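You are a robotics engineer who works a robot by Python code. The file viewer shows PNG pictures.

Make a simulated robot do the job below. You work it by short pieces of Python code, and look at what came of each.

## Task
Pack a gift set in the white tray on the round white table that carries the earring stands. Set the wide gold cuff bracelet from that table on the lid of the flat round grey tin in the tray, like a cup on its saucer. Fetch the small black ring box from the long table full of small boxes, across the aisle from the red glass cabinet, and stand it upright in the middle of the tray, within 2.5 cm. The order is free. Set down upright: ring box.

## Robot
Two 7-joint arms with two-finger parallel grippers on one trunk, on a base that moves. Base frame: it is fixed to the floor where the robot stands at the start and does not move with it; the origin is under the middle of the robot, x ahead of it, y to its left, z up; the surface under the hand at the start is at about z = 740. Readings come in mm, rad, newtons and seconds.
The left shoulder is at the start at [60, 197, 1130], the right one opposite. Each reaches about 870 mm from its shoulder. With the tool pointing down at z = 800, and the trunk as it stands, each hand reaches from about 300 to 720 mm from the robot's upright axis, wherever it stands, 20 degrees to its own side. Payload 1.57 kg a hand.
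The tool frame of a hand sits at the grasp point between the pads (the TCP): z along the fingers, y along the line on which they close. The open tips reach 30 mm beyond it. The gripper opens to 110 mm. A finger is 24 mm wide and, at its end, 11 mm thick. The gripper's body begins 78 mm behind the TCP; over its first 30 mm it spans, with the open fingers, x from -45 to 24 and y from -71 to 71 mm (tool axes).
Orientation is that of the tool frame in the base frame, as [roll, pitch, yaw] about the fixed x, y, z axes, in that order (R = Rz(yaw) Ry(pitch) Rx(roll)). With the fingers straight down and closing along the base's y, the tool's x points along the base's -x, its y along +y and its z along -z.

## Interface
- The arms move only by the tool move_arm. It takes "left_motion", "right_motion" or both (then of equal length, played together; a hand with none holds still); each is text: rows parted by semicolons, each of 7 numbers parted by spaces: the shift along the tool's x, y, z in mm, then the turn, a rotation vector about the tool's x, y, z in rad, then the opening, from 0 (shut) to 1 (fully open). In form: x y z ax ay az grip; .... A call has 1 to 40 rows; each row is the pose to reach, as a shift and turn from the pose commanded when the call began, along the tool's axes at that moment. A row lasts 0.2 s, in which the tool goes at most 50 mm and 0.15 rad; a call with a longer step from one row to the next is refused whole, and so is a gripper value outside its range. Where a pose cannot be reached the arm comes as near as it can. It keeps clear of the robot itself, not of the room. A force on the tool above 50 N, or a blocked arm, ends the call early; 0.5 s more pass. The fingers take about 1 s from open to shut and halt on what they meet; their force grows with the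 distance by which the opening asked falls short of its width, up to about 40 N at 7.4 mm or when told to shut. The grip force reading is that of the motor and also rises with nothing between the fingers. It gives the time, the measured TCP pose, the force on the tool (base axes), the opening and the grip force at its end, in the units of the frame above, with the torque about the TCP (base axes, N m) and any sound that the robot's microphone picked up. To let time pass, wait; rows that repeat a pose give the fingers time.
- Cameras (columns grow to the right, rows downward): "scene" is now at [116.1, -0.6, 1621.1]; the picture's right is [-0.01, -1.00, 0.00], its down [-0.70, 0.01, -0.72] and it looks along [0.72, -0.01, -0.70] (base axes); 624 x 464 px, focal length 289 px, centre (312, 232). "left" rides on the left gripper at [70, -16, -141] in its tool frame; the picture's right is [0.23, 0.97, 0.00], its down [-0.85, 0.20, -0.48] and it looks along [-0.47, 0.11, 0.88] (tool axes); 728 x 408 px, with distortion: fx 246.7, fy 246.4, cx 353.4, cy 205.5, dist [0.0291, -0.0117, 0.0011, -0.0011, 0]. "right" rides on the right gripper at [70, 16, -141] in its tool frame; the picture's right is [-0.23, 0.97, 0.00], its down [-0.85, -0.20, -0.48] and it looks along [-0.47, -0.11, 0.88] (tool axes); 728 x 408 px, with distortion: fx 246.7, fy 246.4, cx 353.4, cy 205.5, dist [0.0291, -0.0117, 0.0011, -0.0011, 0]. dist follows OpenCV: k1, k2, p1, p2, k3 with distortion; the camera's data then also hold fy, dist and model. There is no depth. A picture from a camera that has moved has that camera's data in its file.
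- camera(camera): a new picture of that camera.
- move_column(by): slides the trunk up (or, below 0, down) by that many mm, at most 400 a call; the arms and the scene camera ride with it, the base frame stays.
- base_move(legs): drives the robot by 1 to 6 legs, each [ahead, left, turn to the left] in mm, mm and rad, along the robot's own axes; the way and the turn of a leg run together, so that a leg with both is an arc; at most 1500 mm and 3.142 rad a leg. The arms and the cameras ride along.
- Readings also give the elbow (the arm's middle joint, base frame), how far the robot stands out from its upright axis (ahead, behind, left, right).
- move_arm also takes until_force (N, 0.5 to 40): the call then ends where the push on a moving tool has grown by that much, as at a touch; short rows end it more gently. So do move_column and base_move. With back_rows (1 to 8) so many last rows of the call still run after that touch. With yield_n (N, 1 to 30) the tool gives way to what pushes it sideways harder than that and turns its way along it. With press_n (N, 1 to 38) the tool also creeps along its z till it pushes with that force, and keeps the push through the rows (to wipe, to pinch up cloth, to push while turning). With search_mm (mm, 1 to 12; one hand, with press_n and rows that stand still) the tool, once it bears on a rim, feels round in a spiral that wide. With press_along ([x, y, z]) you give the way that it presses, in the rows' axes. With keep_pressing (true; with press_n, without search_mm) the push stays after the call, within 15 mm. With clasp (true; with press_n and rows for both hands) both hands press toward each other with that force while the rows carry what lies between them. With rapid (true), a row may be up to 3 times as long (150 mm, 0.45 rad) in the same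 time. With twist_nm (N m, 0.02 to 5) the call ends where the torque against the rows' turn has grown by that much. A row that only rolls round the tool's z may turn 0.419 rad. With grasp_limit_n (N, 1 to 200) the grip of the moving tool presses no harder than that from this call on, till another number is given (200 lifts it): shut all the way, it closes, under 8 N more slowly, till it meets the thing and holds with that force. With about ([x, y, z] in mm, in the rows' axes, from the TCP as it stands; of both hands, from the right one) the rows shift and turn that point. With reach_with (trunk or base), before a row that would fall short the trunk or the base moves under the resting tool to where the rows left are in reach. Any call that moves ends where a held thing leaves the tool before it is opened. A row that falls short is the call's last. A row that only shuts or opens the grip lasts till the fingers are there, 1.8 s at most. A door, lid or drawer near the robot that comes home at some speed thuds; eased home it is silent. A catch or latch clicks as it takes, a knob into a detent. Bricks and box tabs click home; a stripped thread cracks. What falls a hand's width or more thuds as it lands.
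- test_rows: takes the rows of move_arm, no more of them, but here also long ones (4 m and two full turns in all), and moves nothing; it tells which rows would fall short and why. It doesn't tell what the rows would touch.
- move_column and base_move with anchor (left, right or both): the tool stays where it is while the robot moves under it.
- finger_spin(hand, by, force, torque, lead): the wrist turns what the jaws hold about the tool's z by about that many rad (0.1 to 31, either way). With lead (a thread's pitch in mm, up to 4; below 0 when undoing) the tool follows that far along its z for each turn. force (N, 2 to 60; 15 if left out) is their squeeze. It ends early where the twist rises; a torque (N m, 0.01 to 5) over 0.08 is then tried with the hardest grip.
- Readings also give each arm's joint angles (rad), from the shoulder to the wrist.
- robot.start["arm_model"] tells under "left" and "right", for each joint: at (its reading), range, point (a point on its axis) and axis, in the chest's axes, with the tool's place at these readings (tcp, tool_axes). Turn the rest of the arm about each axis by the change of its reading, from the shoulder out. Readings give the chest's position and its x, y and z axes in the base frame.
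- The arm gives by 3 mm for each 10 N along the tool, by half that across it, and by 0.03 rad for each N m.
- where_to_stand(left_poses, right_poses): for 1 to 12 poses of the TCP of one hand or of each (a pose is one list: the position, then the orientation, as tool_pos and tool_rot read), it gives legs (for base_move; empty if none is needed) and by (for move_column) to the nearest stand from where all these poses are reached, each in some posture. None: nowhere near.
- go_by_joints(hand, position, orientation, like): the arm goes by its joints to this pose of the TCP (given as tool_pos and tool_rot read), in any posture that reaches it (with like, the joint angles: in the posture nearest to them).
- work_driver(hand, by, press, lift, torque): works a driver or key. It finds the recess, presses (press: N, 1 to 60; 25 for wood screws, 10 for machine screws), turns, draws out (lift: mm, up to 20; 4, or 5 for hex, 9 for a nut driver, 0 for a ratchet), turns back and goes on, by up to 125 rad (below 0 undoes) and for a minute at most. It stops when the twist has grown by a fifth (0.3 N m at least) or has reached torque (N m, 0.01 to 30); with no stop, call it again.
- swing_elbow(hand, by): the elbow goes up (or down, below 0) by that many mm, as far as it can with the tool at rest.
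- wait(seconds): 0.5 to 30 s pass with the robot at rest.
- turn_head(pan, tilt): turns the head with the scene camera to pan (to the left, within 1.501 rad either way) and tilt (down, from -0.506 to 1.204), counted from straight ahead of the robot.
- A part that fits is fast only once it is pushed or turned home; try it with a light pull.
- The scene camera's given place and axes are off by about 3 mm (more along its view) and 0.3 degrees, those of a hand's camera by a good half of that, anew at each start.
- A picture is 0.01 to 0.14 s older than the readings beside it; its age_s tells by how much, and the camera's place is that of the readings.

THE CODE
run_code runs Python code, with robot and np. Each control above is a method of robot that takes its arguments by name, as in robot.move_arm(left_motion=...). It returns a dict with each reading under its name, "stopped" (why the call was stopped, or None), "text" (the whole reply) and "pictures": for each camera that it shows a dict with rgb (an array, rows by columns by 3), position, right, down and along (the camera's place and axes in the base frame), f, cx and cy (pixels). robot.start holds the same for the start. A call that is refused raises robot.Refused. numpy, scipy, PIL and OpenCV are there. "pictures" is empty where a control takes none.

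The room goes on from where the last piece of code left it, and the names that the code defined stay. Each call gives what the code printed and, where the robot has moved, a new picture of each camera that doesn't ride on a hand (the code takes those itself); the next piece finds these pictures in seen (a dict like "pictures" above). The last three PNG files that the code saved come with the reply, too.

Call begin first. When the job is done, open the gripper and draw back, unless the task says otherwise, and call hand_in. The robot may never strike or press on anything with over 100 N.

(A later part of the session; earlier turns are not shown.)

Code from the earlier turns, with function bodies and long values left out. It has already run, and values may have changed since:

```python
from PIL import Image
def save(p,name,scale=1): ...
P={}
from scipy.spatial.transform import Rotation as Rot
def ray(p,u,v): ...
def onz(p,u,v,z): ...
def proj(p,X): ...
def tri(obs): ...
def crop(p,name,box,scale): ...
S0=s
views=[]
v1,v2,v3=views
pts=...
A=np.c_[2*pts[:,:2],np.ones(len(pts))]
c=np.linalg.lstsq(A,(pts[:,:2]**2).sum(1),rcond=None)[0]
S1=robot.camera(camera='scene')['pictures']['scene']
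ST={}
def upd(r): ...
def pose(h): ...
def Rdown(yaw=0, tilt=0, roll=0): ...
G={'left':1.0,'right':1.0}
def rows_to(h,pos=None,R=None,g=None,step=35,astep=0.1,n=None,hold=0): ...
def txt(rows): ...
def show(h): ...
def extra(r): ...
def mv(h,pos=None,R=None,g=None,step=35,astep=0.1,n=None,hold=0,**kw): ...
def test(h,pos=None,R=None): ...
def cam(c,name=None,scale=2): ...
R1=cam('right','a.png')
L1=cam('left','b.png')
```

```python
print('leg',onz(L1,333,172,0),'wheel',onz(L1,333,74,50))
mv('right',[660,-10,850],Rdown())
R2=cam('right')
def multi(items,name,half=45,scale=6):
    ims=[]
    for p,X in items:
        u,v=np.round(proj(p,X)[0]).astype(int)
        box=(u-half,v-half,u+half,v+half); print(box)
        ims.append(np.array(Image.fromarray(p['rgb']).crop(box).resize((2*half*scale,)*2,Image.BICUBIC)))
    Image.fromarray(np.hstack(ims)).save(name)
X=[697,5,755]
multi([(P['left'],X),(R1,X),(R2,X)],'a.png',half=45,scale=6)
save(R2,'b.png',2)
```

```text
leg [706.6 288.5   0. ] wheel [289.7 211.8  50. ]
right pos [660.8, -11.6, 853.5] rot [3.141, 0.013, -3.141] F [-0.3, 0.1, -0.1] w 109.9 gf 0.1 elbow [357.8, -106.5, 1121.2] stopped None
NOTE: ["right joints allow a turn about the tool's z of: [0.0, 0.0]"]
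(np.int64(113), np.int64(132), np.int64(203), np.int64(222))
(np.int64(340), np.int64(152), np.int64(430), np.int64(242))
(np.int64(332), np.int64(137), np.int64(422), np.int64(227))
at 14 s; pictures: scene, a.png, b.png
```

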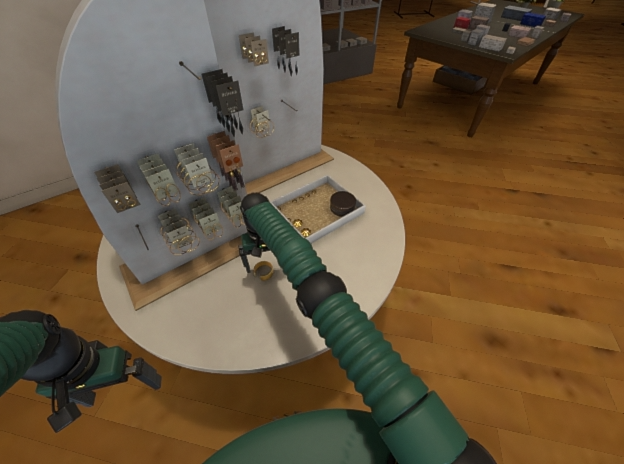

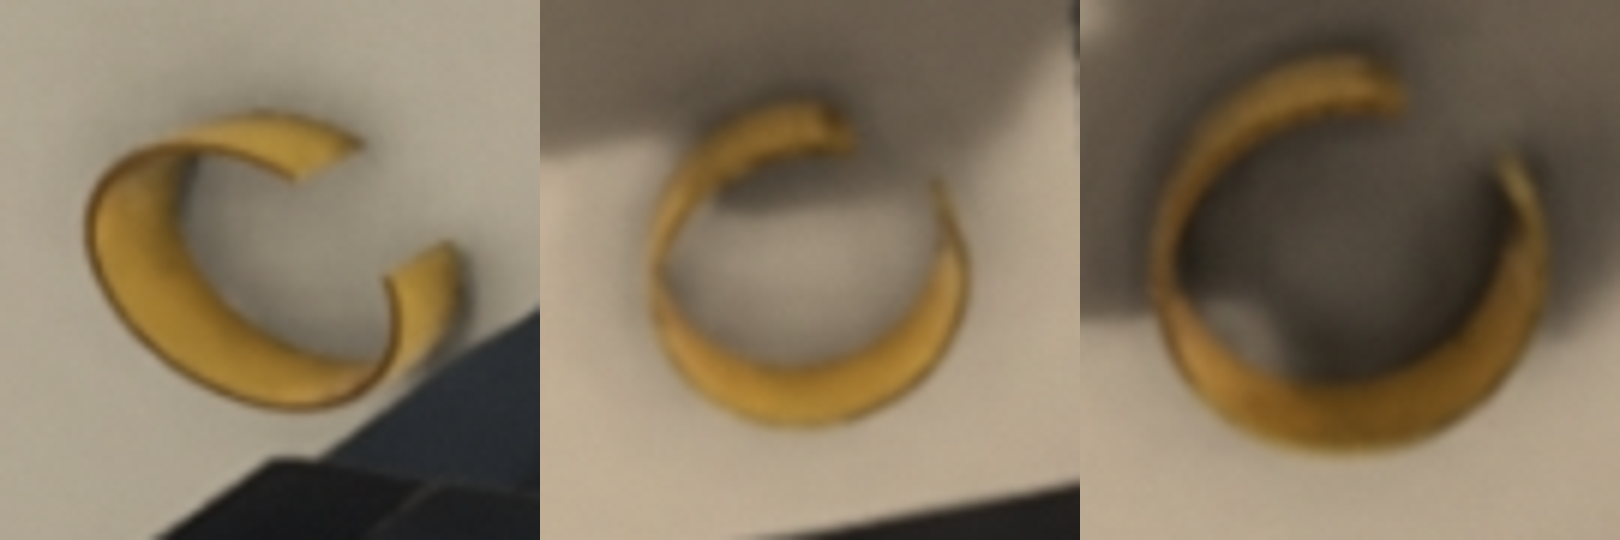

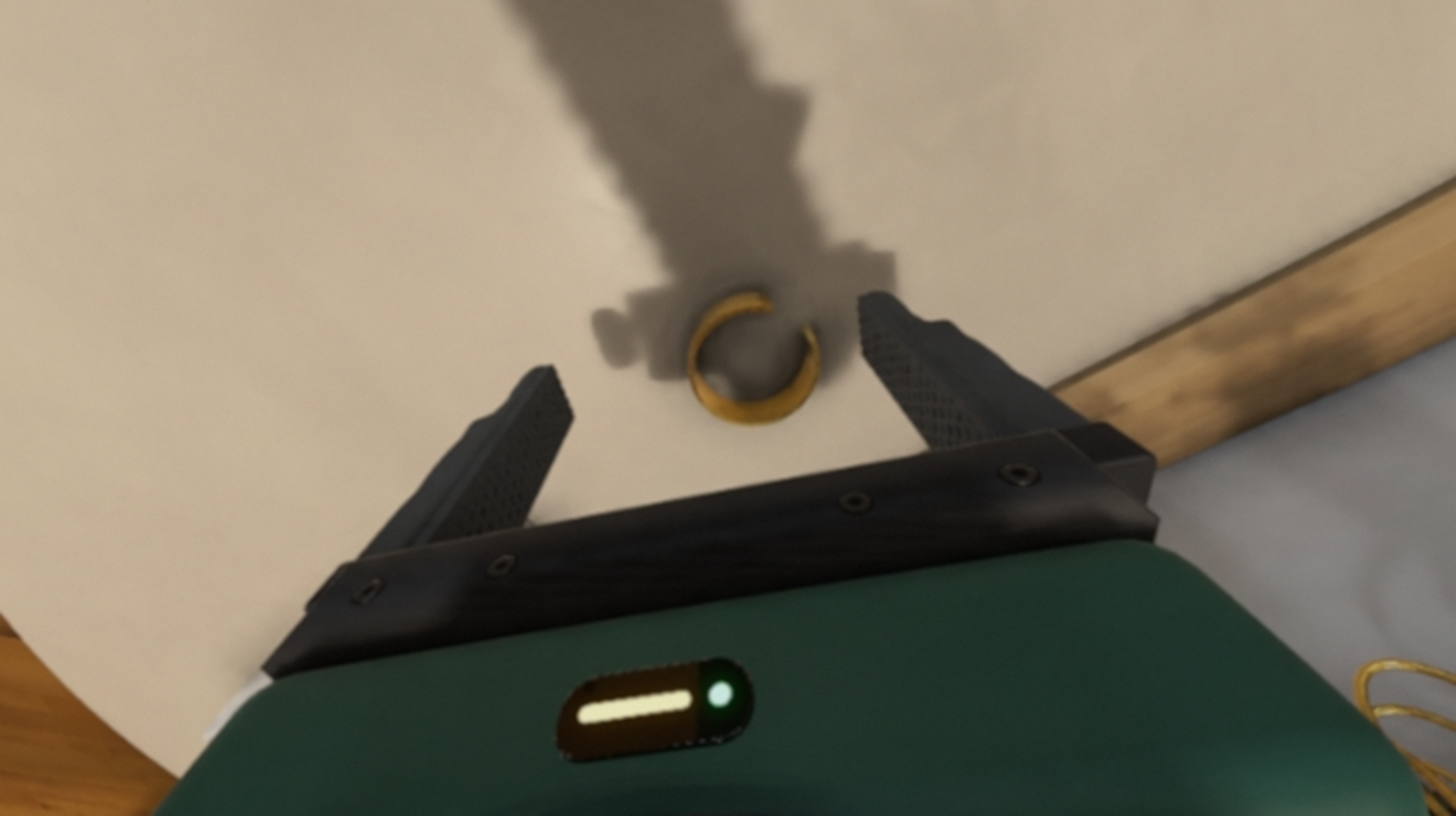

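```python
L0=P['left']
def c0(x,y): return (113+x/6-0.5+0.5,132+y/6)
def c1(x,y): return (340+(x-540)/6,152+y/6)
def c2(x,y): return (332+(x-1080)/6,137+y/6)
print('endA top',tri([(L0,*c0(298,182)),(R1,*c1(853,147)),(R2,*c2(1402,112))]))
print('endA bot',tri([(L0,*c0(365,146)),(R1,*c1(828,104)),(R2,*c2(1375,58))]))
print('endB top',tri([(L0,*c0(387,277)),(R1,*c1(958,228)),(R2,*c2(1530,200))]))
print('endB bot',tri([(L0,*c0(452,242)),(R1,*c1(935,178)),(R2,*c2(1503,155))]))
rim0=[c0(*q) for q in [(298,181),(245,156),(190,146),(130,160),(92,205),(95,260),(140,330),(215,388),(295,408),(360,392),(393,345),(388,280)]]
rim2=[c2(*q) for q in [(1400,112),(1320,112),(1240,145),(1180,215),(1165,300),(1200,390),(1270,440),(1350,455),(1440,435),(1510,375),(1546,280)]]
rim1=[c1(*q) for q in [(850,148),(780,152),(710,185),(665,245),(657,310),(690,380),(750,420),(810,428),(880,408),(940,355),(968,280)]]
def fitc(pts):
    A=np.c_[2*pts[:,:2],np.ones(len(pts))];c=np.linalg.lstsq(A,(pts[:,:2]**2).sum(1),rcond=None)[0];r=np.sqrt(c[2]+c[0]**2+c[1]**2)
    return c[:2],r,np.linalg.norm(pts[:,:2]-c[:2],axis=1)-r
for z in (755,760,765,770):
    print(z)
    for p,rim in((L0,rim0),(R1,rim1),(R2,rim2)):
        print('  ',fitc(np.array([onz(p,*q,z) for q in rim])))
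```

```text
endA top (array([669.1,  18.1, 760.7]), [0.1, 0.4, 0.3])
endA bot (array([668.4,  16.5, 734.8]), [0.7, 0.8, 1.4])
endB top (array([688.6,  36. , 763.1]), [1.2, 2.1, 0.9])
endB bot (array([689.3,  35.9, 737.4]), [0.7, 1.2, 0.6])
755
   (array([700.8,  -0.6]), np.float64(32.96092175083608), array([-0.3, -0.1,  0.1,  0.2,  0.5,  0. , -0.9,  0.2,  0.3,  0.2, -0.2,
        0. ]))
   (array([703.5,   4.5]), np.float64(33.96970278910722), array([ 0.4,  0. ,  0.1, -0.2, -0.5, -0.3,  0.5,  0.6, -0. , -0.7, -0.1]))
   (array([701.2,   4.5]), np.float64(33.53475085679214), array([-0.3, -0.1,  0.3,  0.3, -0.2, -0. , -0.2, -0.1,  0.3, -0.1,  0.1]))
760
   (array([697.8,   3.1]), np.float64(32.460604177209326), array([-0.3, -0.1,  0.1,  0.2,  0.5,  0. , -0.9,  0.1,  0.3,  0.2, -0.2,
        0. ]))
   (array([700.8,   4.4]), np.float64(33.375411277750636), array([ 0.4,  0. ,  0.1, -0.2, -0.4, -0.3,  0.5,  0.6, -0. , -0.7, -0.1]))
   (array([698.8,   4.5]), np.float64(32.829943146484915), array([-0.3, -0.1,  0.3,  0.2, -0.2, -0. , -0.2, -0.1,  0.3, -0.1,  0.1]))
765
   (array([694.8,   6.8]), np.float64(31.96028660357994), array([-0.3, -0.1,  0.1,  0.2,  0.5,  0. , -0.9,  0.1,  0.3,  0.2, -0.2,
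        0. ]))
   (array([698.2,   4.3]), np.float64(32.78111976639156), array([ 0.4,  0. ,  0.1, -0.2, -0.4, -0.3,  0.5,  0.6, -0. , -0.7, -0.1]))
   (array([696.5,   4.5]), np.float64(32.125135436153386), array([-0.3, -0.1,  0.3,  0.2, -0.2, -0. , -0.2, -0.1,  0.3, -0.1,  0.1]))
770
   (array([691.8,  10.5]), np.float64(31.459969029936683), array([-0.3, -0.1,  0.1,  0.2,  0.4,  0. , -0.9,  0.1,  0.3,  0.2, -0.2,
        0. ]))
   (array([695.5,   4.2]), np.float64(32.186828255040965), array([ 0.4,  0. ,  0.1, -0.2, -0.4, -0.3,  0.5,  0.5, -0. , -0.6, -0.1]))
   (array([694.1,   4.5]), np.float64(31.420327725849774), array([-0.3, -0.1,  0.3,  0.2, -0.2, -0. , -0.2, -0.1,  0.3, -0.1,  0.1]))
at 14 s; pictures: none, as the robot has not moved
```

```python
r=upd(robot.base_move(legs=[[40,130,0]],anchor='right')); extra(r); print(ST['robot x, y, heading'],ST['stopped']); show('right'); show('left')
Rg=Rdown(np.radians(-38))
test('right',[698,4.5,830],Rg); test('right',[698,4.5,772],Rg)
```

```text
NOTE: ['cut short: leg 1']
[-1.3, 0.9, -0.001] None
right pos [659.5, -12.2, 851.6] rot [-3.141, 0.013, -3.141] F [-0.4, 0.3, -0.6] w 109.9 gf 0.1 elbow [359.7, -106.1, 1121.3] stopped None
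left pos [330.7, 299.3, 1002.4] rot [-3.139, -0.002, 3.14] F [-0.7, -0.1, 0.2] w 109.8 gf 0.1 elbow [100.0, 212.5, 1440.3] stopped None
right hand would fall short: row 1, 2, 3, 4, 5, 6, 7 (row 1: the arm is stretched; short by 6.0 mm and 0.07 rad; no clear posture reaches the last pose from here; it does with the base 100.0 mm ahead and 0.0 to the left; it does with the tool turned by [0.419, -0.314, 0.0] rad about the base axes; with reach_with the robot looks for a place from which the rows are in reach)
right hand would fall short: row 1, 2, 3, 4, 5, 6, 7 (row 1: the arm is stretched; short by 11.0 mm and 0.07 rad; no clear posture reaches the last pose from here; it does with the base 100.0 mm ahead and 0.0 to the left and the trunk moved by -150.0; it does with the tool turned by [0.07, -0.524, 0.0] rad about the base axes; with reach_with the robot looks for a place from which the rows are in reach)
at 15 s; pictures: scene
```

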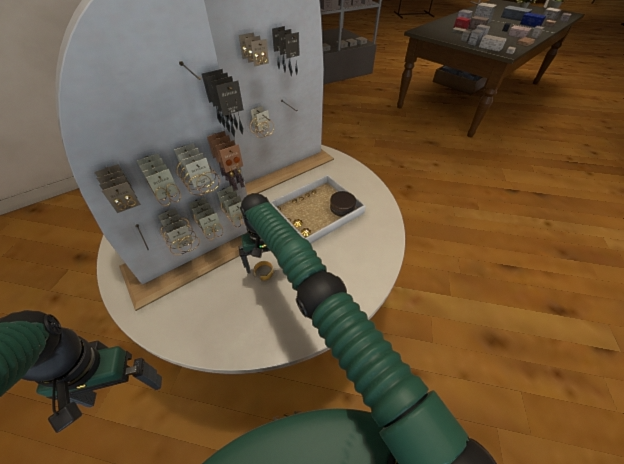

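```python
mv('right',[540,-130,900],Rdown())
r=upd(robot.base_move(legs=[[50,130,0]])); extra(r); print(ST['robot x, y, heading'],ST['stopped']); show('right'); show('left')
test('right',[698,4.5,830],Rg); test('right',[698,4.5,772],Rg)
```

```text
right pos [541.5, -132.3, 898.9] rot [3.141, 0.005, -3.141] F [-0.1, -0.2, 0.7] w 109.9 gf 0.1 elbow [293.9, -159.3, 1337.9] stopped None
NOTE: ["right joints allow a turn about the tool's z of: [2.269, -3.84]"]
[49.6, 128.9, 0.003] None
right pos [590.1, 3.0, 900.8] rot [-3.136, -0.003, -3.14] F [-0.3, 0.3, -0.1] w 109.9 gf 0.1 elbow [343.3, -34.2, 1336.6] stopped None
left pos [381.1, 434.8, 1001.6] rot [-3.134, -0.001, -3.141] F [-0.4, 0.2, 0.8] w 109.8 gf 0.0 elbow [149.2, 340.9, 1441.4] stopped None
every row is in reach
every row is in reach
at 18 s; pictures: scene
```

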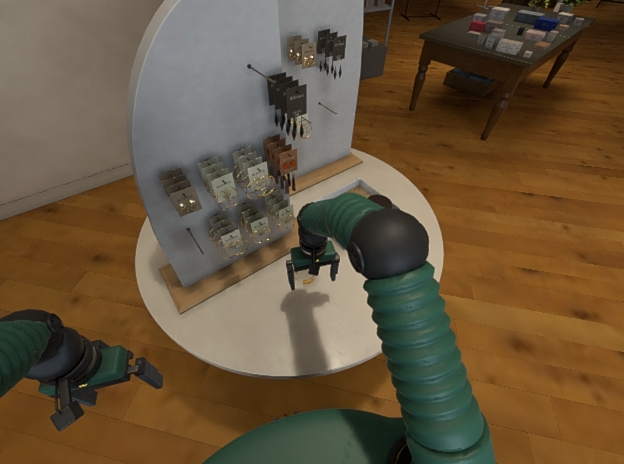

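```python
S2=seen['scene']
a=np.array(Image.fromarray(S0['rgb']).crop((200,90,340,270)).resize((700,900),Image.BICUBIC))
b=np.array(Image.fromarray(S2['rgb']).crop((190,70,330,250)).resize((700,900),Image.BICUBIC))
Image.fromarray(np.hstack([a,b])).save('a.png')
```

```text
at 18 s; pictures: a.png
```

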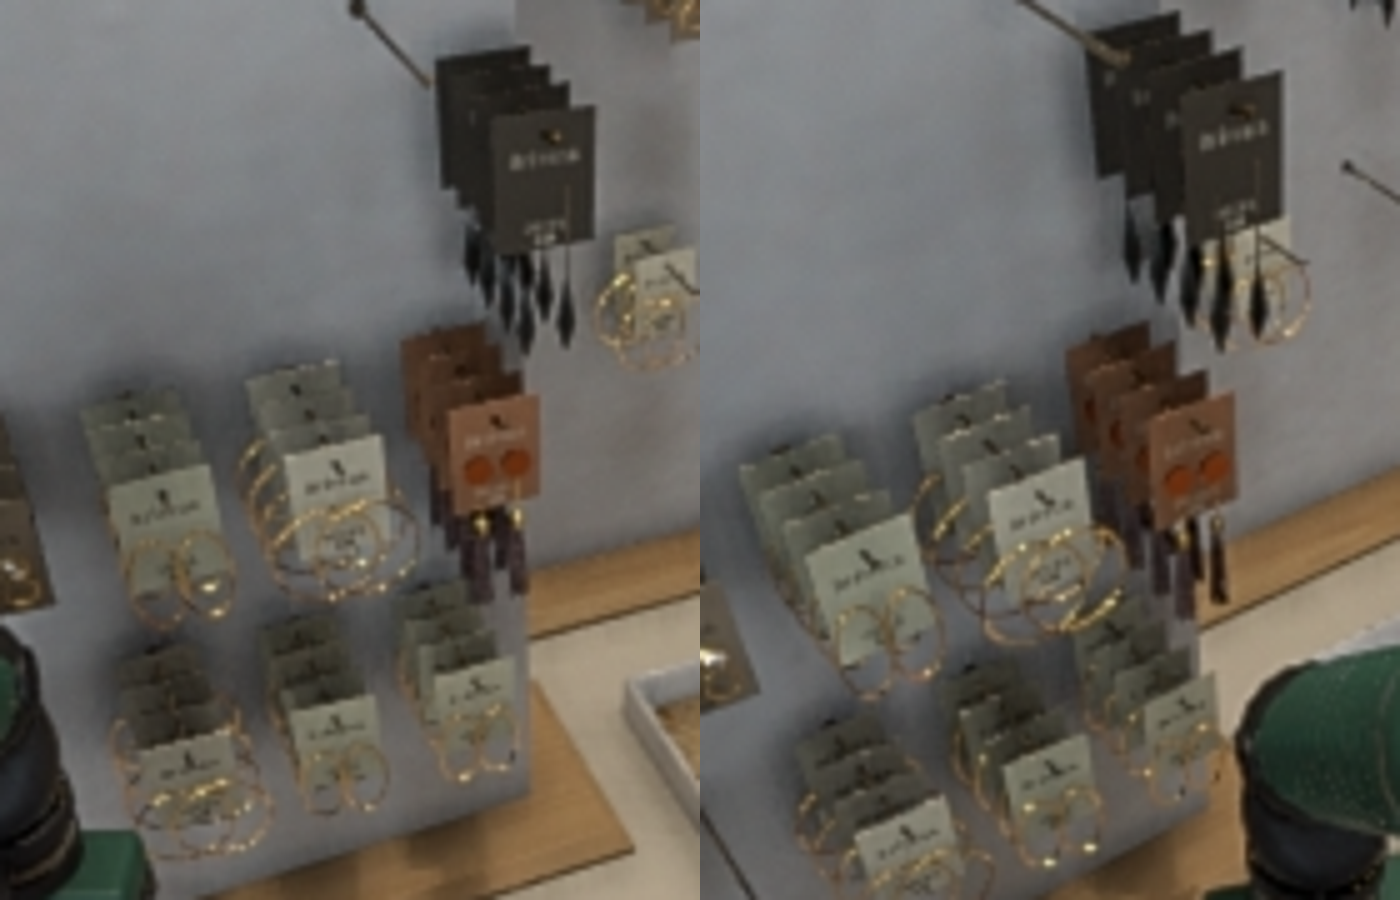

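```python
f0=lambda x,y:(200+x/5,90+y/5); f2=lambda x,y:(190+(x-700)/5,70+y/5)
for n,a,b in [('red',(540,394),(1237,392)),('redL',(449,408),(1148,422)),('black',(596,105),(1282,70)),('green low R',(514,655),(1214,672)),('green low mid',(375,695),(1087,735)),('white',(384,434),(1085,457))]:
    print(n,tri([(S0,*f0(*a)),(S2,*f2(*b))]))
```

```text
red (array([ 776.7,    1.4, 1211.5]), [0.0, 0.0])
redL (array([ 762.4,   48.7, 1211.7]), [0.7, 0.7])
black (array([ 791.1,  -25.9, 1356.4]), [0.2, 0.2])
green low R (array([ 784.5,   19.5, 1019.4]), [0.8, 0.8])
green low mid (array([ 740.2,  101.3, 1029. ]), [0.3, 0.3])
white (array([ 750.1,   81.9, 1204.8]), [0.2, 0.2])
at 18 s; pictures: none, as the robot has not moved
```

```python
Rg=Rdown(np.radians(-25),np.radians(25))
zd=Rg[:,2]; print(zd.round(3).tolist())
C=np.array([698,4.5,755.])
Tg=C-21.5*zd
print(Tg)
test('right',Tg-70*zd,Rg)
mv('right',Tg-70*zd,Rg,step=25,astep=0.08)
R3=cam('right','a.png')
multi([(R3,[698,4.5,750])],'b.png',half=60,scale=7)
```

```text
[0.383, -0.179, -0.906]
[689.8   8.3 774.5]
every row is in reach
right pos [661.3, 19.9, 838.3] rot [3.139, 0.438, 2.701] F [0.3, -0.3, 0.1] w 109.9 gf 0.1 elbow [349.8, 61.6, 1282.0] stopped None
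NOTE: ["right joints allow a turn about the tool's z of: [0.0, -4.712]"]
(np.int64(295), np.int64(94), np.int64(415), np.int64(214))
at 22 s; pictures: scene, a.png, b.png
```

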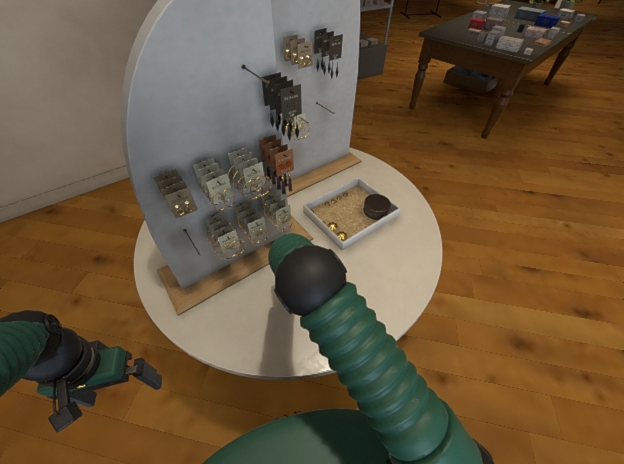

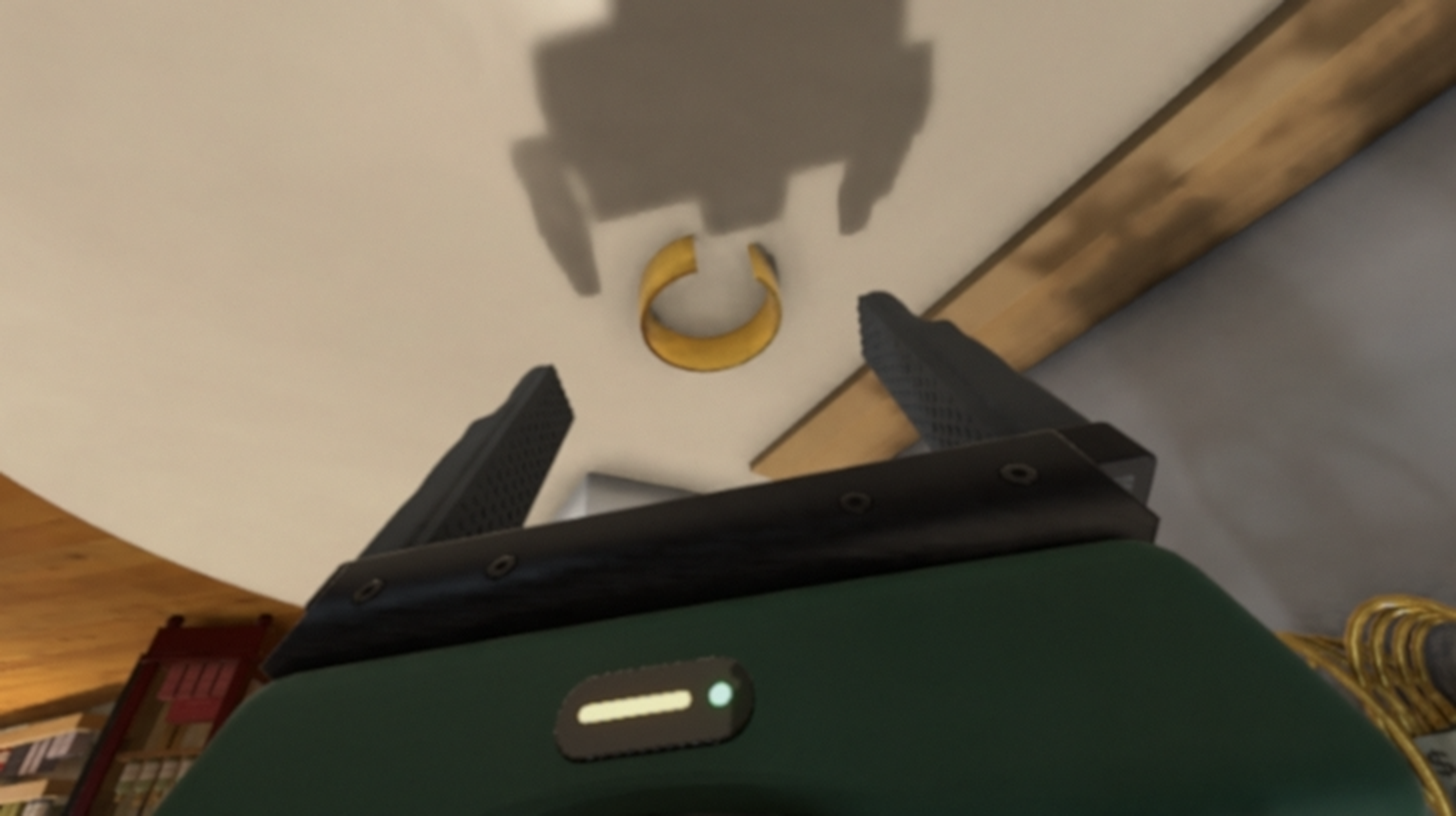

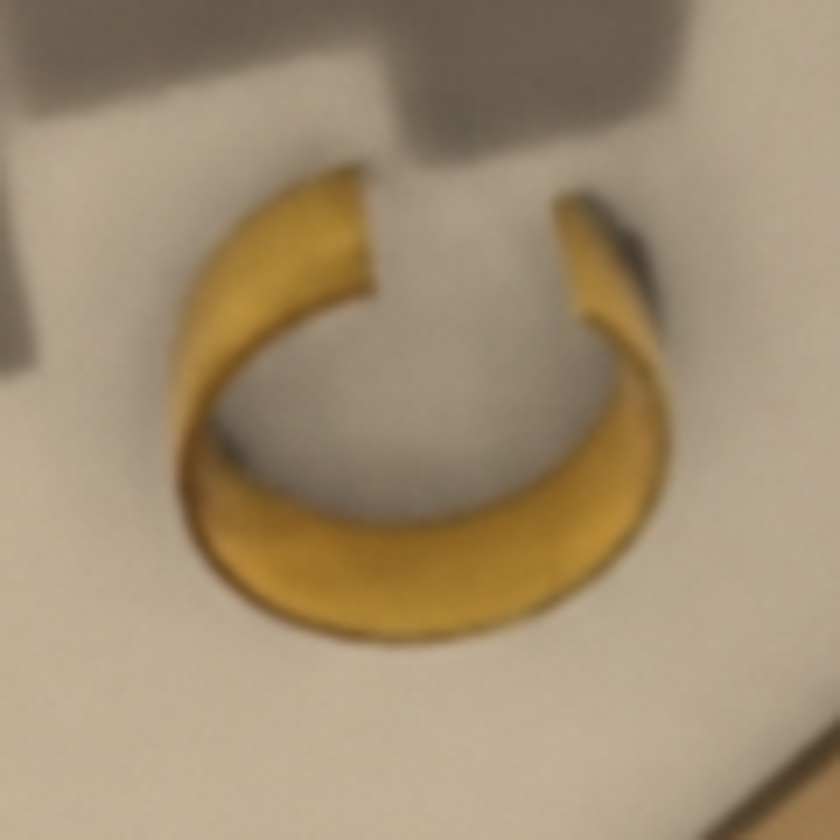

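```python
c3=lambda x,y:(295+x/7,94+y/7)
rim3=[c3(*q) for q in [(374,290),(300,315),(225,380),(187,460),(200,540),(270,605),(400,638),(520,617),(620,550),(666,450),(650,380),(585,318)]]
for z in (758,762,766): print(z,fitc(np.array([onz(R3,*q,z) for q in rim3])))
print(tri([(L0,*c0(298,182)),(R1,*c1(853,147)),(R2,*c2(1402,112)),(R3,*c3(375,292))]))
print(tri([(L0,*c0(365,146)),(R1,*c1(828,104)),(R2,*c2(1375,58)),(R3,*c3(362,165))]))
print(tri([(L0,*c0(452,242)),(R1,*c1(935,178)),(R2,*c2(1503,155)),(R3,*c3(560,195))]))
# check finger tips projection
p0,R0=pose('right')
print(proj(R3,[p0+R0@np.array([x,y,30]) for x in(12,-12) for y in(55,-55)])*2)
```

```text
758 (array([701.4,   1.8]), np.float64(33.15896057289882), array([-0.2,  0.3, -0.2,  0.2,  0.4, -0.3, -0.3,  0. ,  0.1,  0.3,  0.1,
       -0.4]))
762 (array([698.1,   3.7]), np.float64(32.40918192794295), array([-0.2,  0.3, -0.2,  0.1,  0.4, -0.3, -0.3,  0. ,  0.1,  0.3,  0.1,
       -0.4]))
766 (array([694.8,   5.6]), np.float64(31.65940328299663), array([-0.1,  0.2, -0.2,  0.1,  0.3, -0.3, -0.3,  0. ,  0.1,  0.2,  0.1,
       -0.4]))
(array([668.9,  18. , 761.6]), [0.7, 0.3, 0.3, 0.8])
(array([668.7,  16.8, 735. ]), [0.2, 0.6, 1.8, 1.4])
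(array([689.3,  35.9, 737.6]), [0.7, 1.3, 0.5, 0.3])
[[855.2 299.8]
 [557.7 366.4]
 [860.9 361.9]
 [580.3 420.8]]
at 22 s; pictures: none, as the robot has not moved
```

```python
C=np.array([698,4.0,755.]); Tg=C-21.5*zd
mv('right',Tg,Rg,g=0.9,step=10,until_force=6)
R4=cam('right','a.png')
```

```text
right pos [690.1, 6.3, 774.1] rot [3.139, 0.433, 2.707] F [0.0, -0.1, -0.5] w 99.2 gf 0.1 elbow [384.1, 50.6, 1222.0] stopped None
NOTE: ["right joints allow a turn about the tool's z of: [0.349, -4.712]"]
at 25 s; pictures: scene, a.png
```

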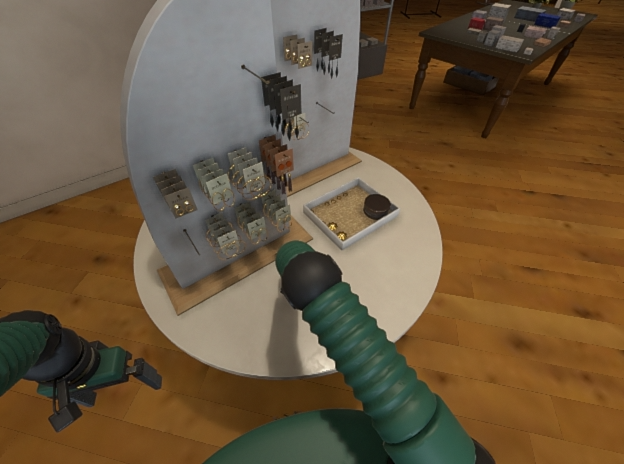

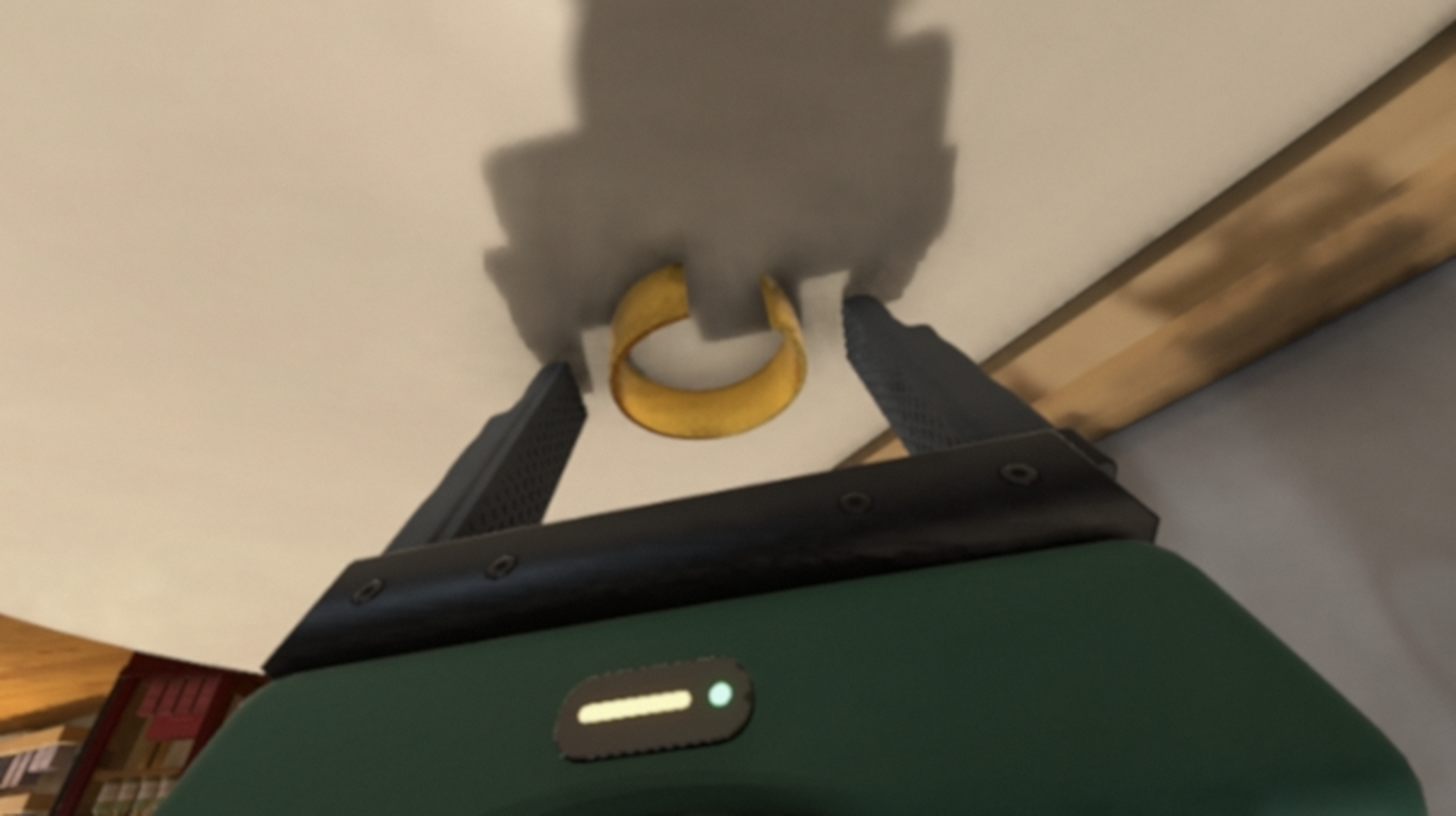

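```python
def grip(h,g,hold=2,**kw):
    G[h]=g
    r=upd(robot.move_arm(**{h+'_motion':txt([[0,0,0,0,0,0,g]]*(1+hold))},**kw)); show(h); extra(r); return r
grip('right',0.0,grasp_limit_n=12)
Pgrasp=pose('right')
R5=cam('right','a.png')
```

```text
right pos [691.9, 5.0, 774.8] rot [3.14, 0.43, 2.706] F [-0.5, 0.3, 1.5] w 66.3 gf 9.9 elbow [387.0, 49.5, 1223.9] stopped None
NOTE: ["right joints allow a turn about the tool's z of: [0.349, -4.712]"]
at 28 s; pictures: scene, a.png
```

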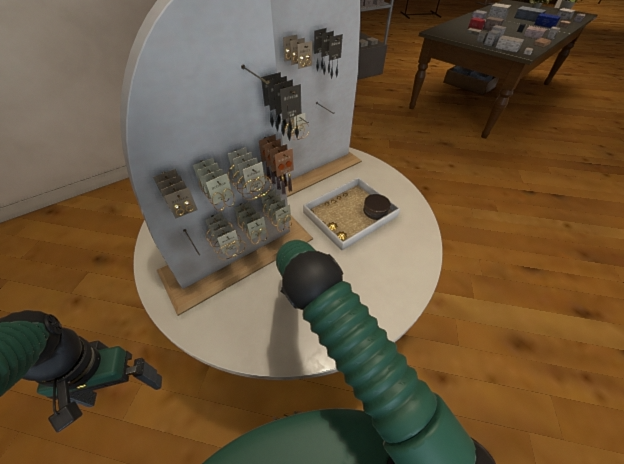

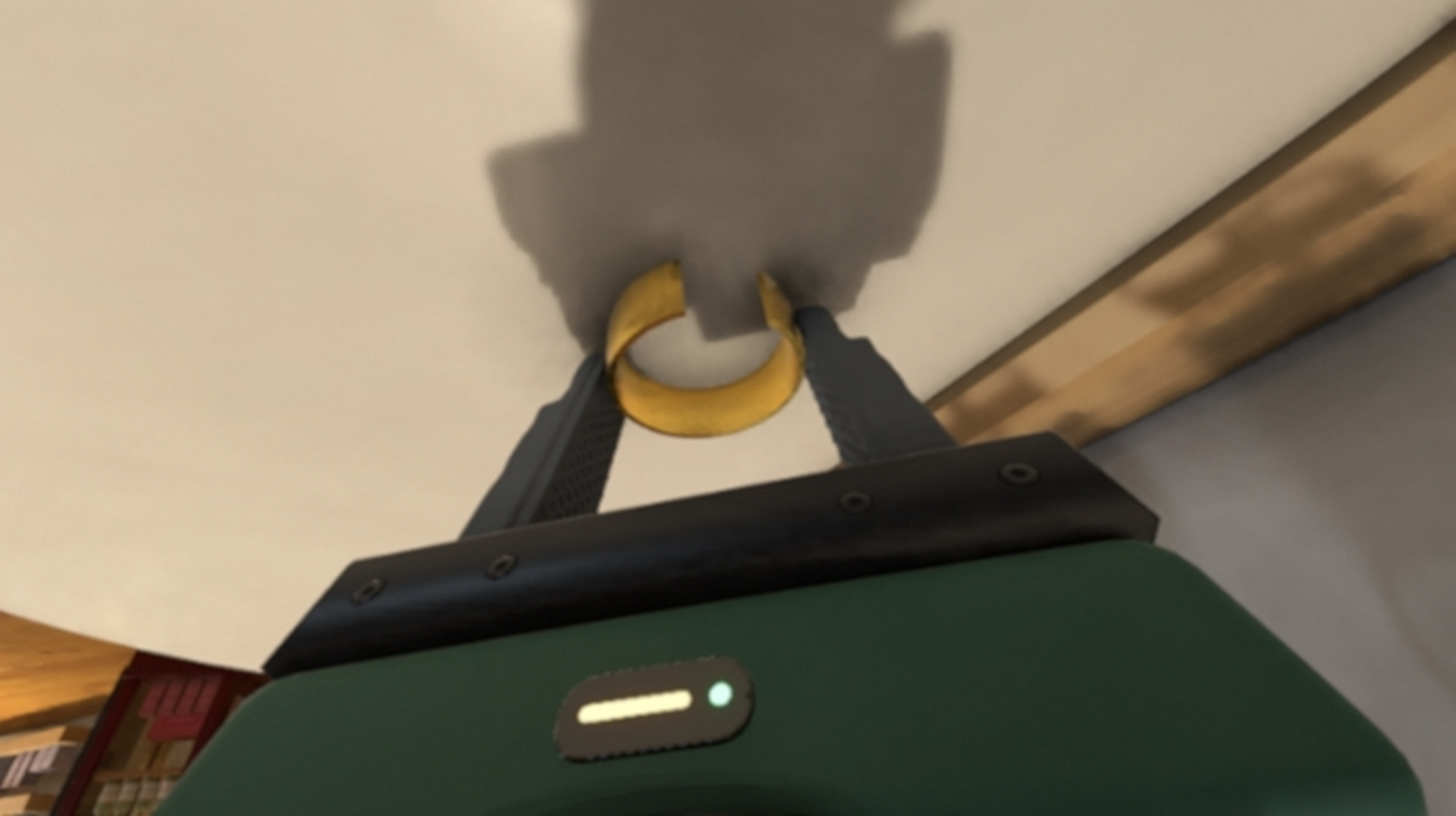

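```python
p0,R0=Pgrasp
mv('right',p0+[-12,0,35],None,step=10)
R6=cam('right','a.png')
mv('right',[560,-20,920],None,step=20)
R7=cam('right','b.png')
```

```text
right pos [679.3, 5.2, 808.5] rot [3.14, 0.43, 2.706] F [-0.4, -0.4, -0.1] w 66.3 gf 10.7 elbow [371.7, 50.2, 1260.1] stopped None
NOTE: ["right joints allow a turn about the tool's z of: [0.349, -4.712]"]
right pos [616.2, -8.3, 866.9] rot [3.136, 0.434, 2.707] F [0.7, 0.0, -1.5] w 58.6 gf 0.1 elbow [322.6, 41.5, 1329.0] stopped stopped in row 7 (right hand): the held thing left the tool; the commanded pose is now the measured one
NOTE: ["right joints allow a turn about the tool's z of: [0.0, -4.712]", 'stopped in row 7 (right hand): the held thing left the tool; the commanded pose is now the measured one']
at 32 s; pictures: scene, a.png, b.png
```

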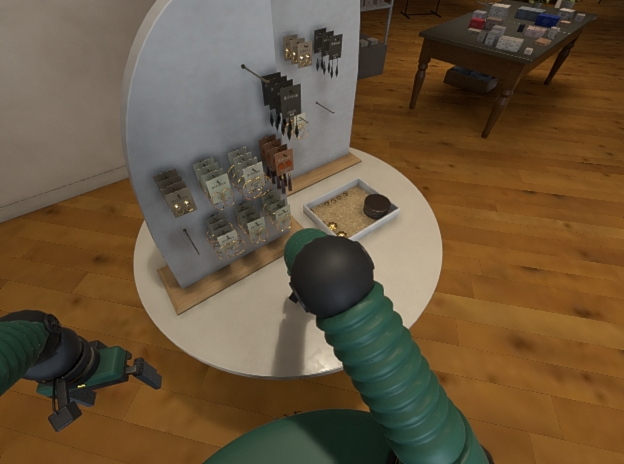

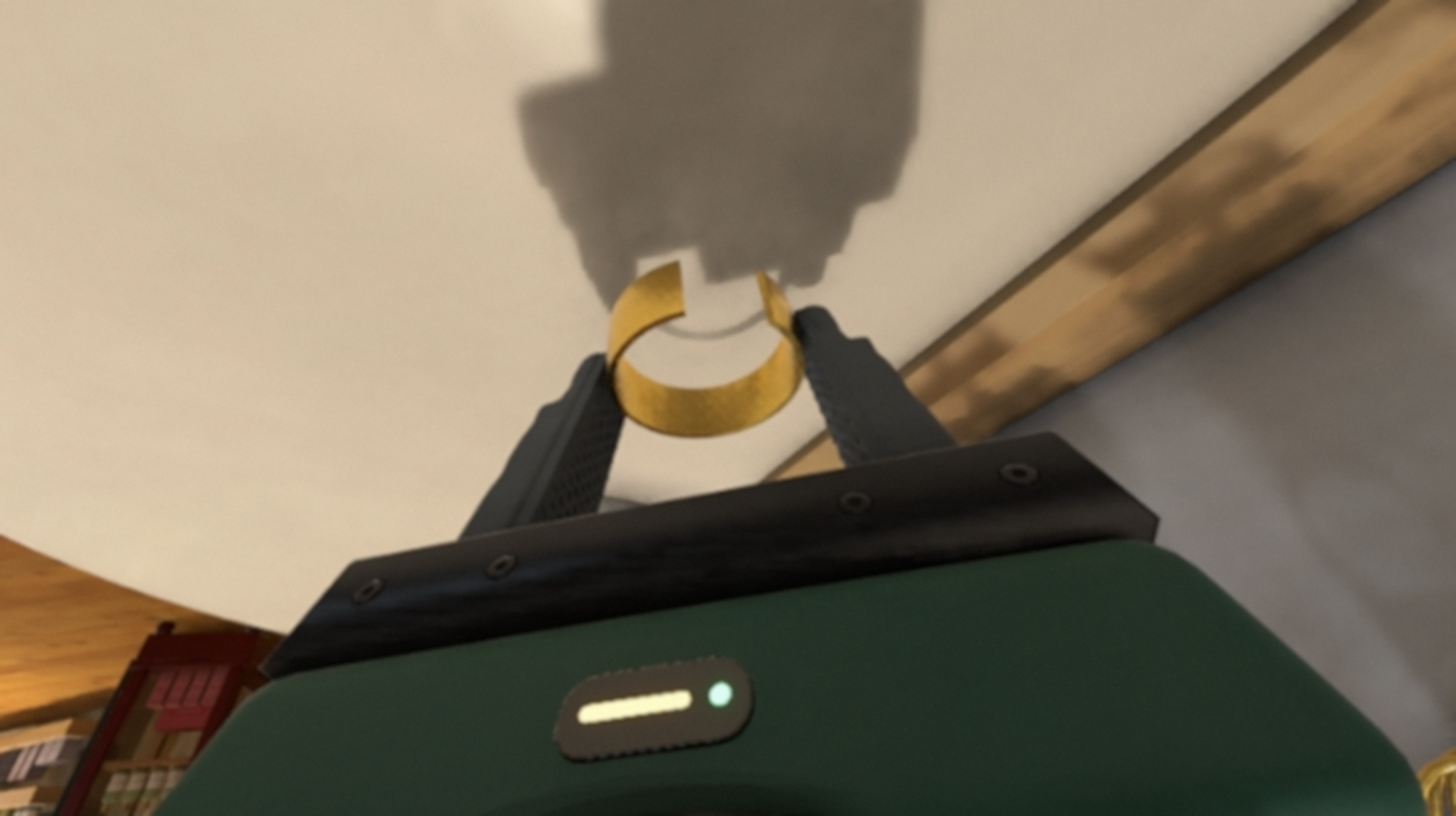

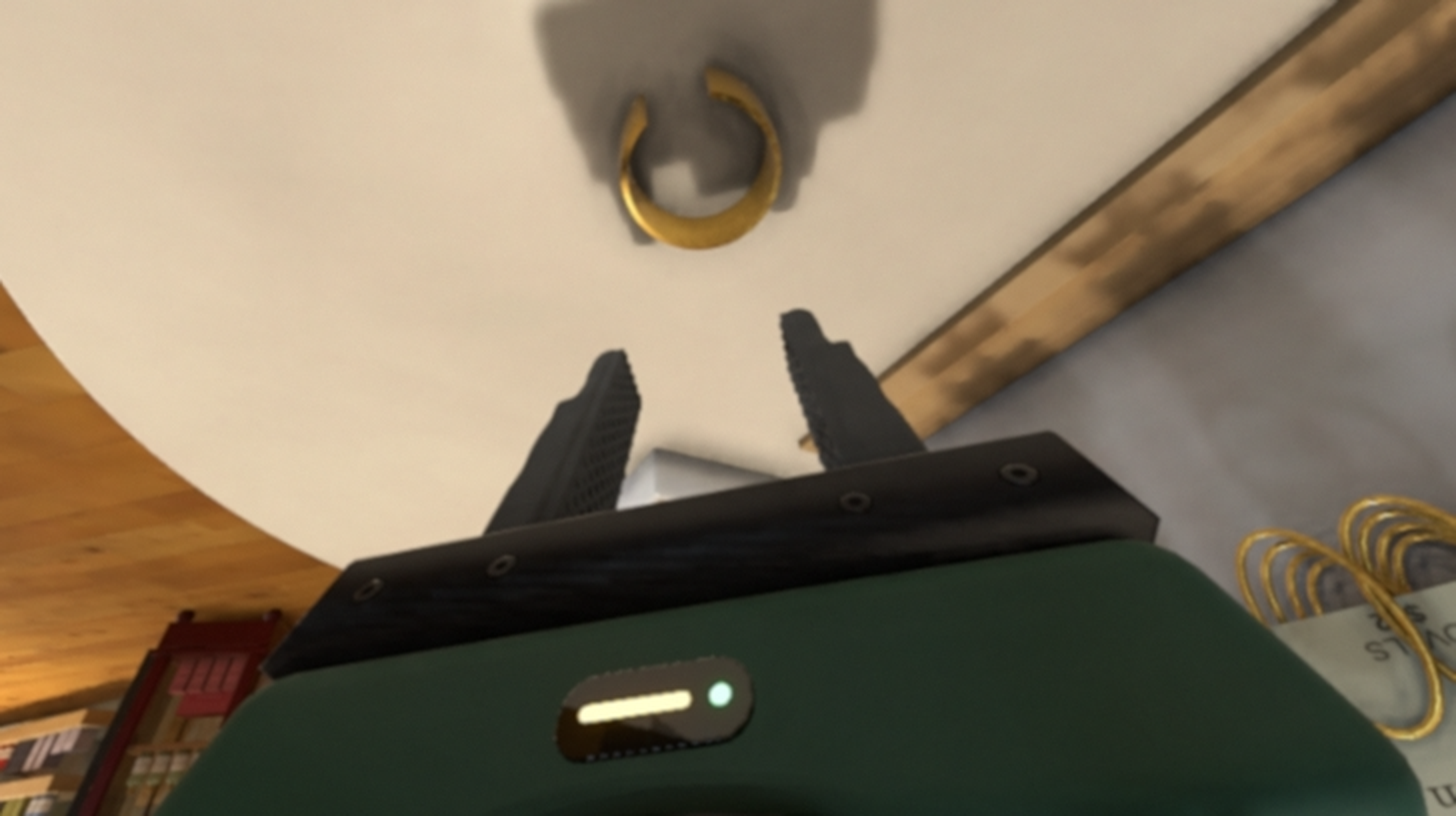

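```python
print(ST)
R8=cam('right')
box=(285,115,425,235)
ims=[np.array(Image.fromarray(p['rgb']).crop(box).resize((840,720),Image.BICUBIC)) for p in (R5,R6)]
Image.fromarray(np.hstack(ims)).save('a.png')
crop(R8,'b.png',(290,15,410,135),7)
```

```text
{'stopped': 'stopped in row 7 (right hand): the held thing left the tool; the commanded pose is now the measured one', 't': 31.4, 'left_tool_pos': [381.8, 431.1, 1002.2], 'left_tool_rot': [-3.139, -0.004, 3.141], 'left_contact_force': [0.5, -0.1, -0.2], 'left_mean force': [-0.02, 0.15, 0.01], 'left_wrist_torque': [0.01, -0.01, 0.02], 'left_grip_width': 109.8, 'left_gripper_force': 0.1, 'left_joint angles': [0.234, 0.021, -0.129, 2.328, 0.003, 0.792, -0.367], 'left_elbow': [149.7, 340.6, 1440.8], 'right_tool_pos': [616.2, -8.3, 866.9], 'right_tool_rot': [3.136, 0.434, 2.707], 'right_contact_force': [0.7, 0.0, -1.5], 'right_mean force': [0.06, 0.13, 0.26], 'right_wrist_torque': [0.02, 0.0, 0.01], 'right_grip_width': 58.6, 'right_gripper_force': 0.1, 'right_joint angles': [-0.534, 0.763, -0.37, 1.881, -0.157, 0.199, 0.887], 'right_elbow': [322.6, 41.5, 1329.0], 'trunk travel left (down, up)': [-624.0, 366.0], 'robot x, y, heading': [49.5, 129.4, 0.003], 'stands out': [603.0, 325.0, 371.0, 308.0], 'chest position': [54.2, 132.0, 1128.3], 'chest axes': [[1.0, 0.0, -0.0031], [0.0, 1.0, -0.0009], [0.0031, 0.0009, 1.0]], 'head pan, tilt': [-0.25, 0.852], "left joints allow a turn about the tool's z of": [2.618, -3.316], "right joints allow a turn about the tool's z of": [0.0, -4.712], 'cut short': 'leg 1', 'stopped in row 7 (right hand)': 'the held thing left the tool; the commanded pose is now the measured one'}
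at 34 s; pictures: a.png, b.png
```

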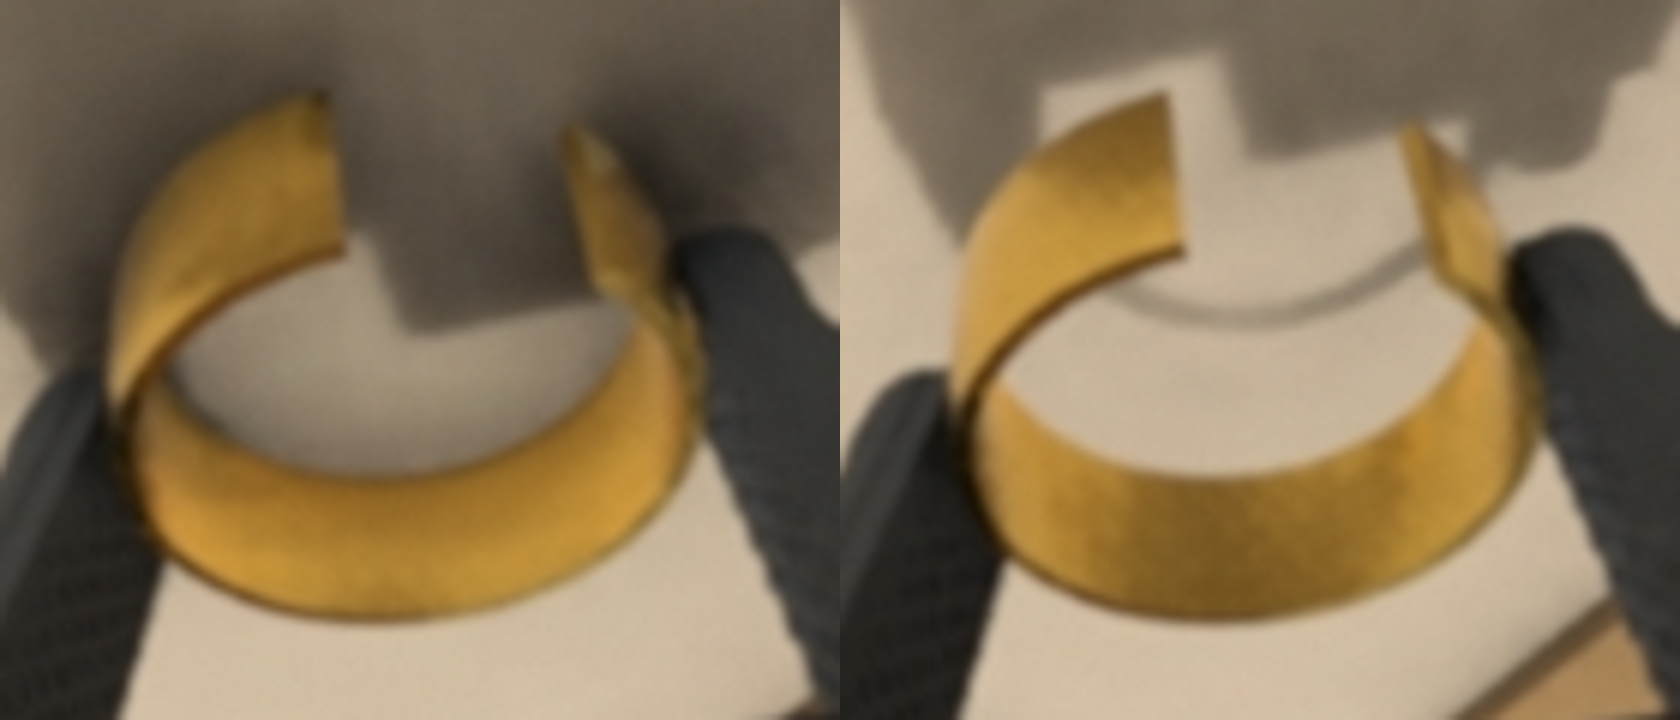

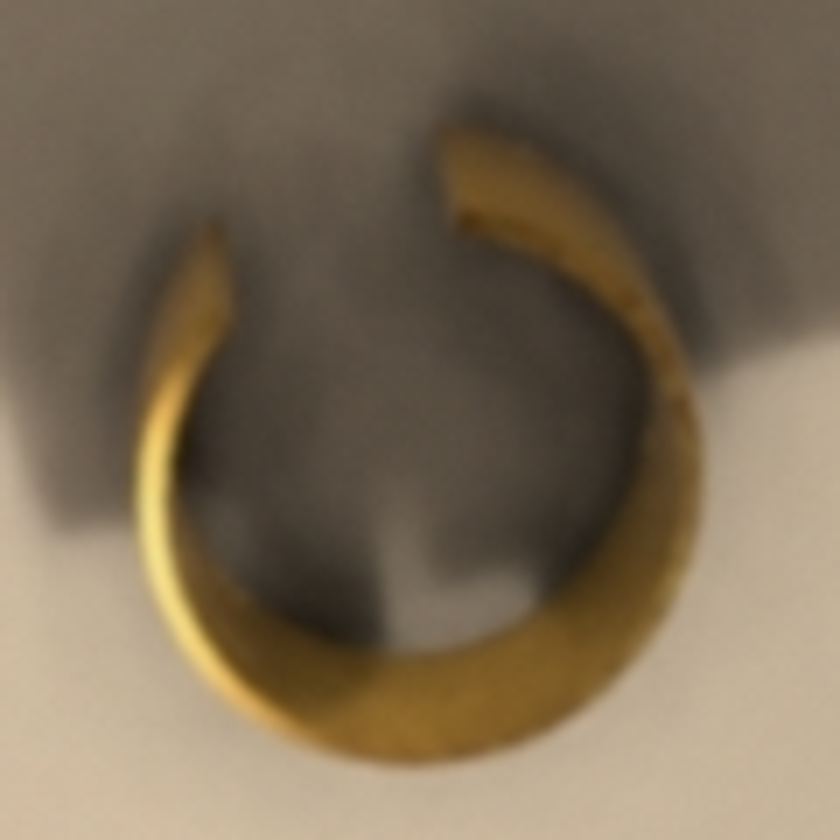

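```python
c8=lambda x,y:(290+x/7,15+y/7)
rim8=[c8(*q) for q in [(218,320),(170,400),(152,500),(175,620),(260,715),(415,760),(560,715),(660,615),(692,480),(655,340),(570,255),(465,220)]]
for z in (755,762,770): print(z,fitc(np.array([onz(R8,*q,z) for q in rim8])))
print(onz(R8,*c8(222,320),762),onz(R8,*c8(462,220),762),onz(R8,*c8(213,225),737),onz(R8,*c8(445,128),737))
grip('right',1.0,hold=1)
mv('right',[590,-30,860],Rdown(0),step=20,astep=0.08)
R9=cam('right','a.png')
```

```text
755 (array([610.6,   5.2]), np.float64(33.822886201141145), array([-0.1, -0.1, -0.3,  0.4,  0.2, -0.1, -0.3,  0.3, -0.2,  0.1,  0.2,
        0.1]))
762 (array([607.2,   7. ]), np.float64(32.69973533108765), array([-0.1, -0.1, -0.3,  0.4,  0.2, -0.1, -0.3,  0.3, -0.2,  0.1,  0.2,
        0.1]))
770 (array([603.4,   9. ]), np.float64(31.41613433673595), array([-0.1, -0.1, -0.3,  0.4,  0.2, -0.1, -0.3,  0.3, -0.2,  0.1,  0.2,
        0.1]))
[575.1   3.6 762. ] [583.8  29.8 762. ] [574.9   3.2 737. ] [584.1  30.4 737. ]
right pos [615.6, -7.5, 868.0] rot [3.138, 0.434, 2.707] F [0.0, -0.8, 0.1] w 110.0 gf 0.1 elbow [322.5, 47.3, 1333.1] stopped None
NOTE: ["right joints allow a turn about the tool's z of: [0.0, -4.712]"]
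right pos [588.5, -29.9, 859.3] rot [3.141, 0.003, -3.141] F [-0.1, -0.1, 0.6] w 110.0 gf 0.0 elbow [359.6, -68.2, 1314.0] stopped None
NOTE: ["right joints allow a turn about the tool's z of: [3.316, -3.84]"]
at 39 s; pictures: scene, a.png
```

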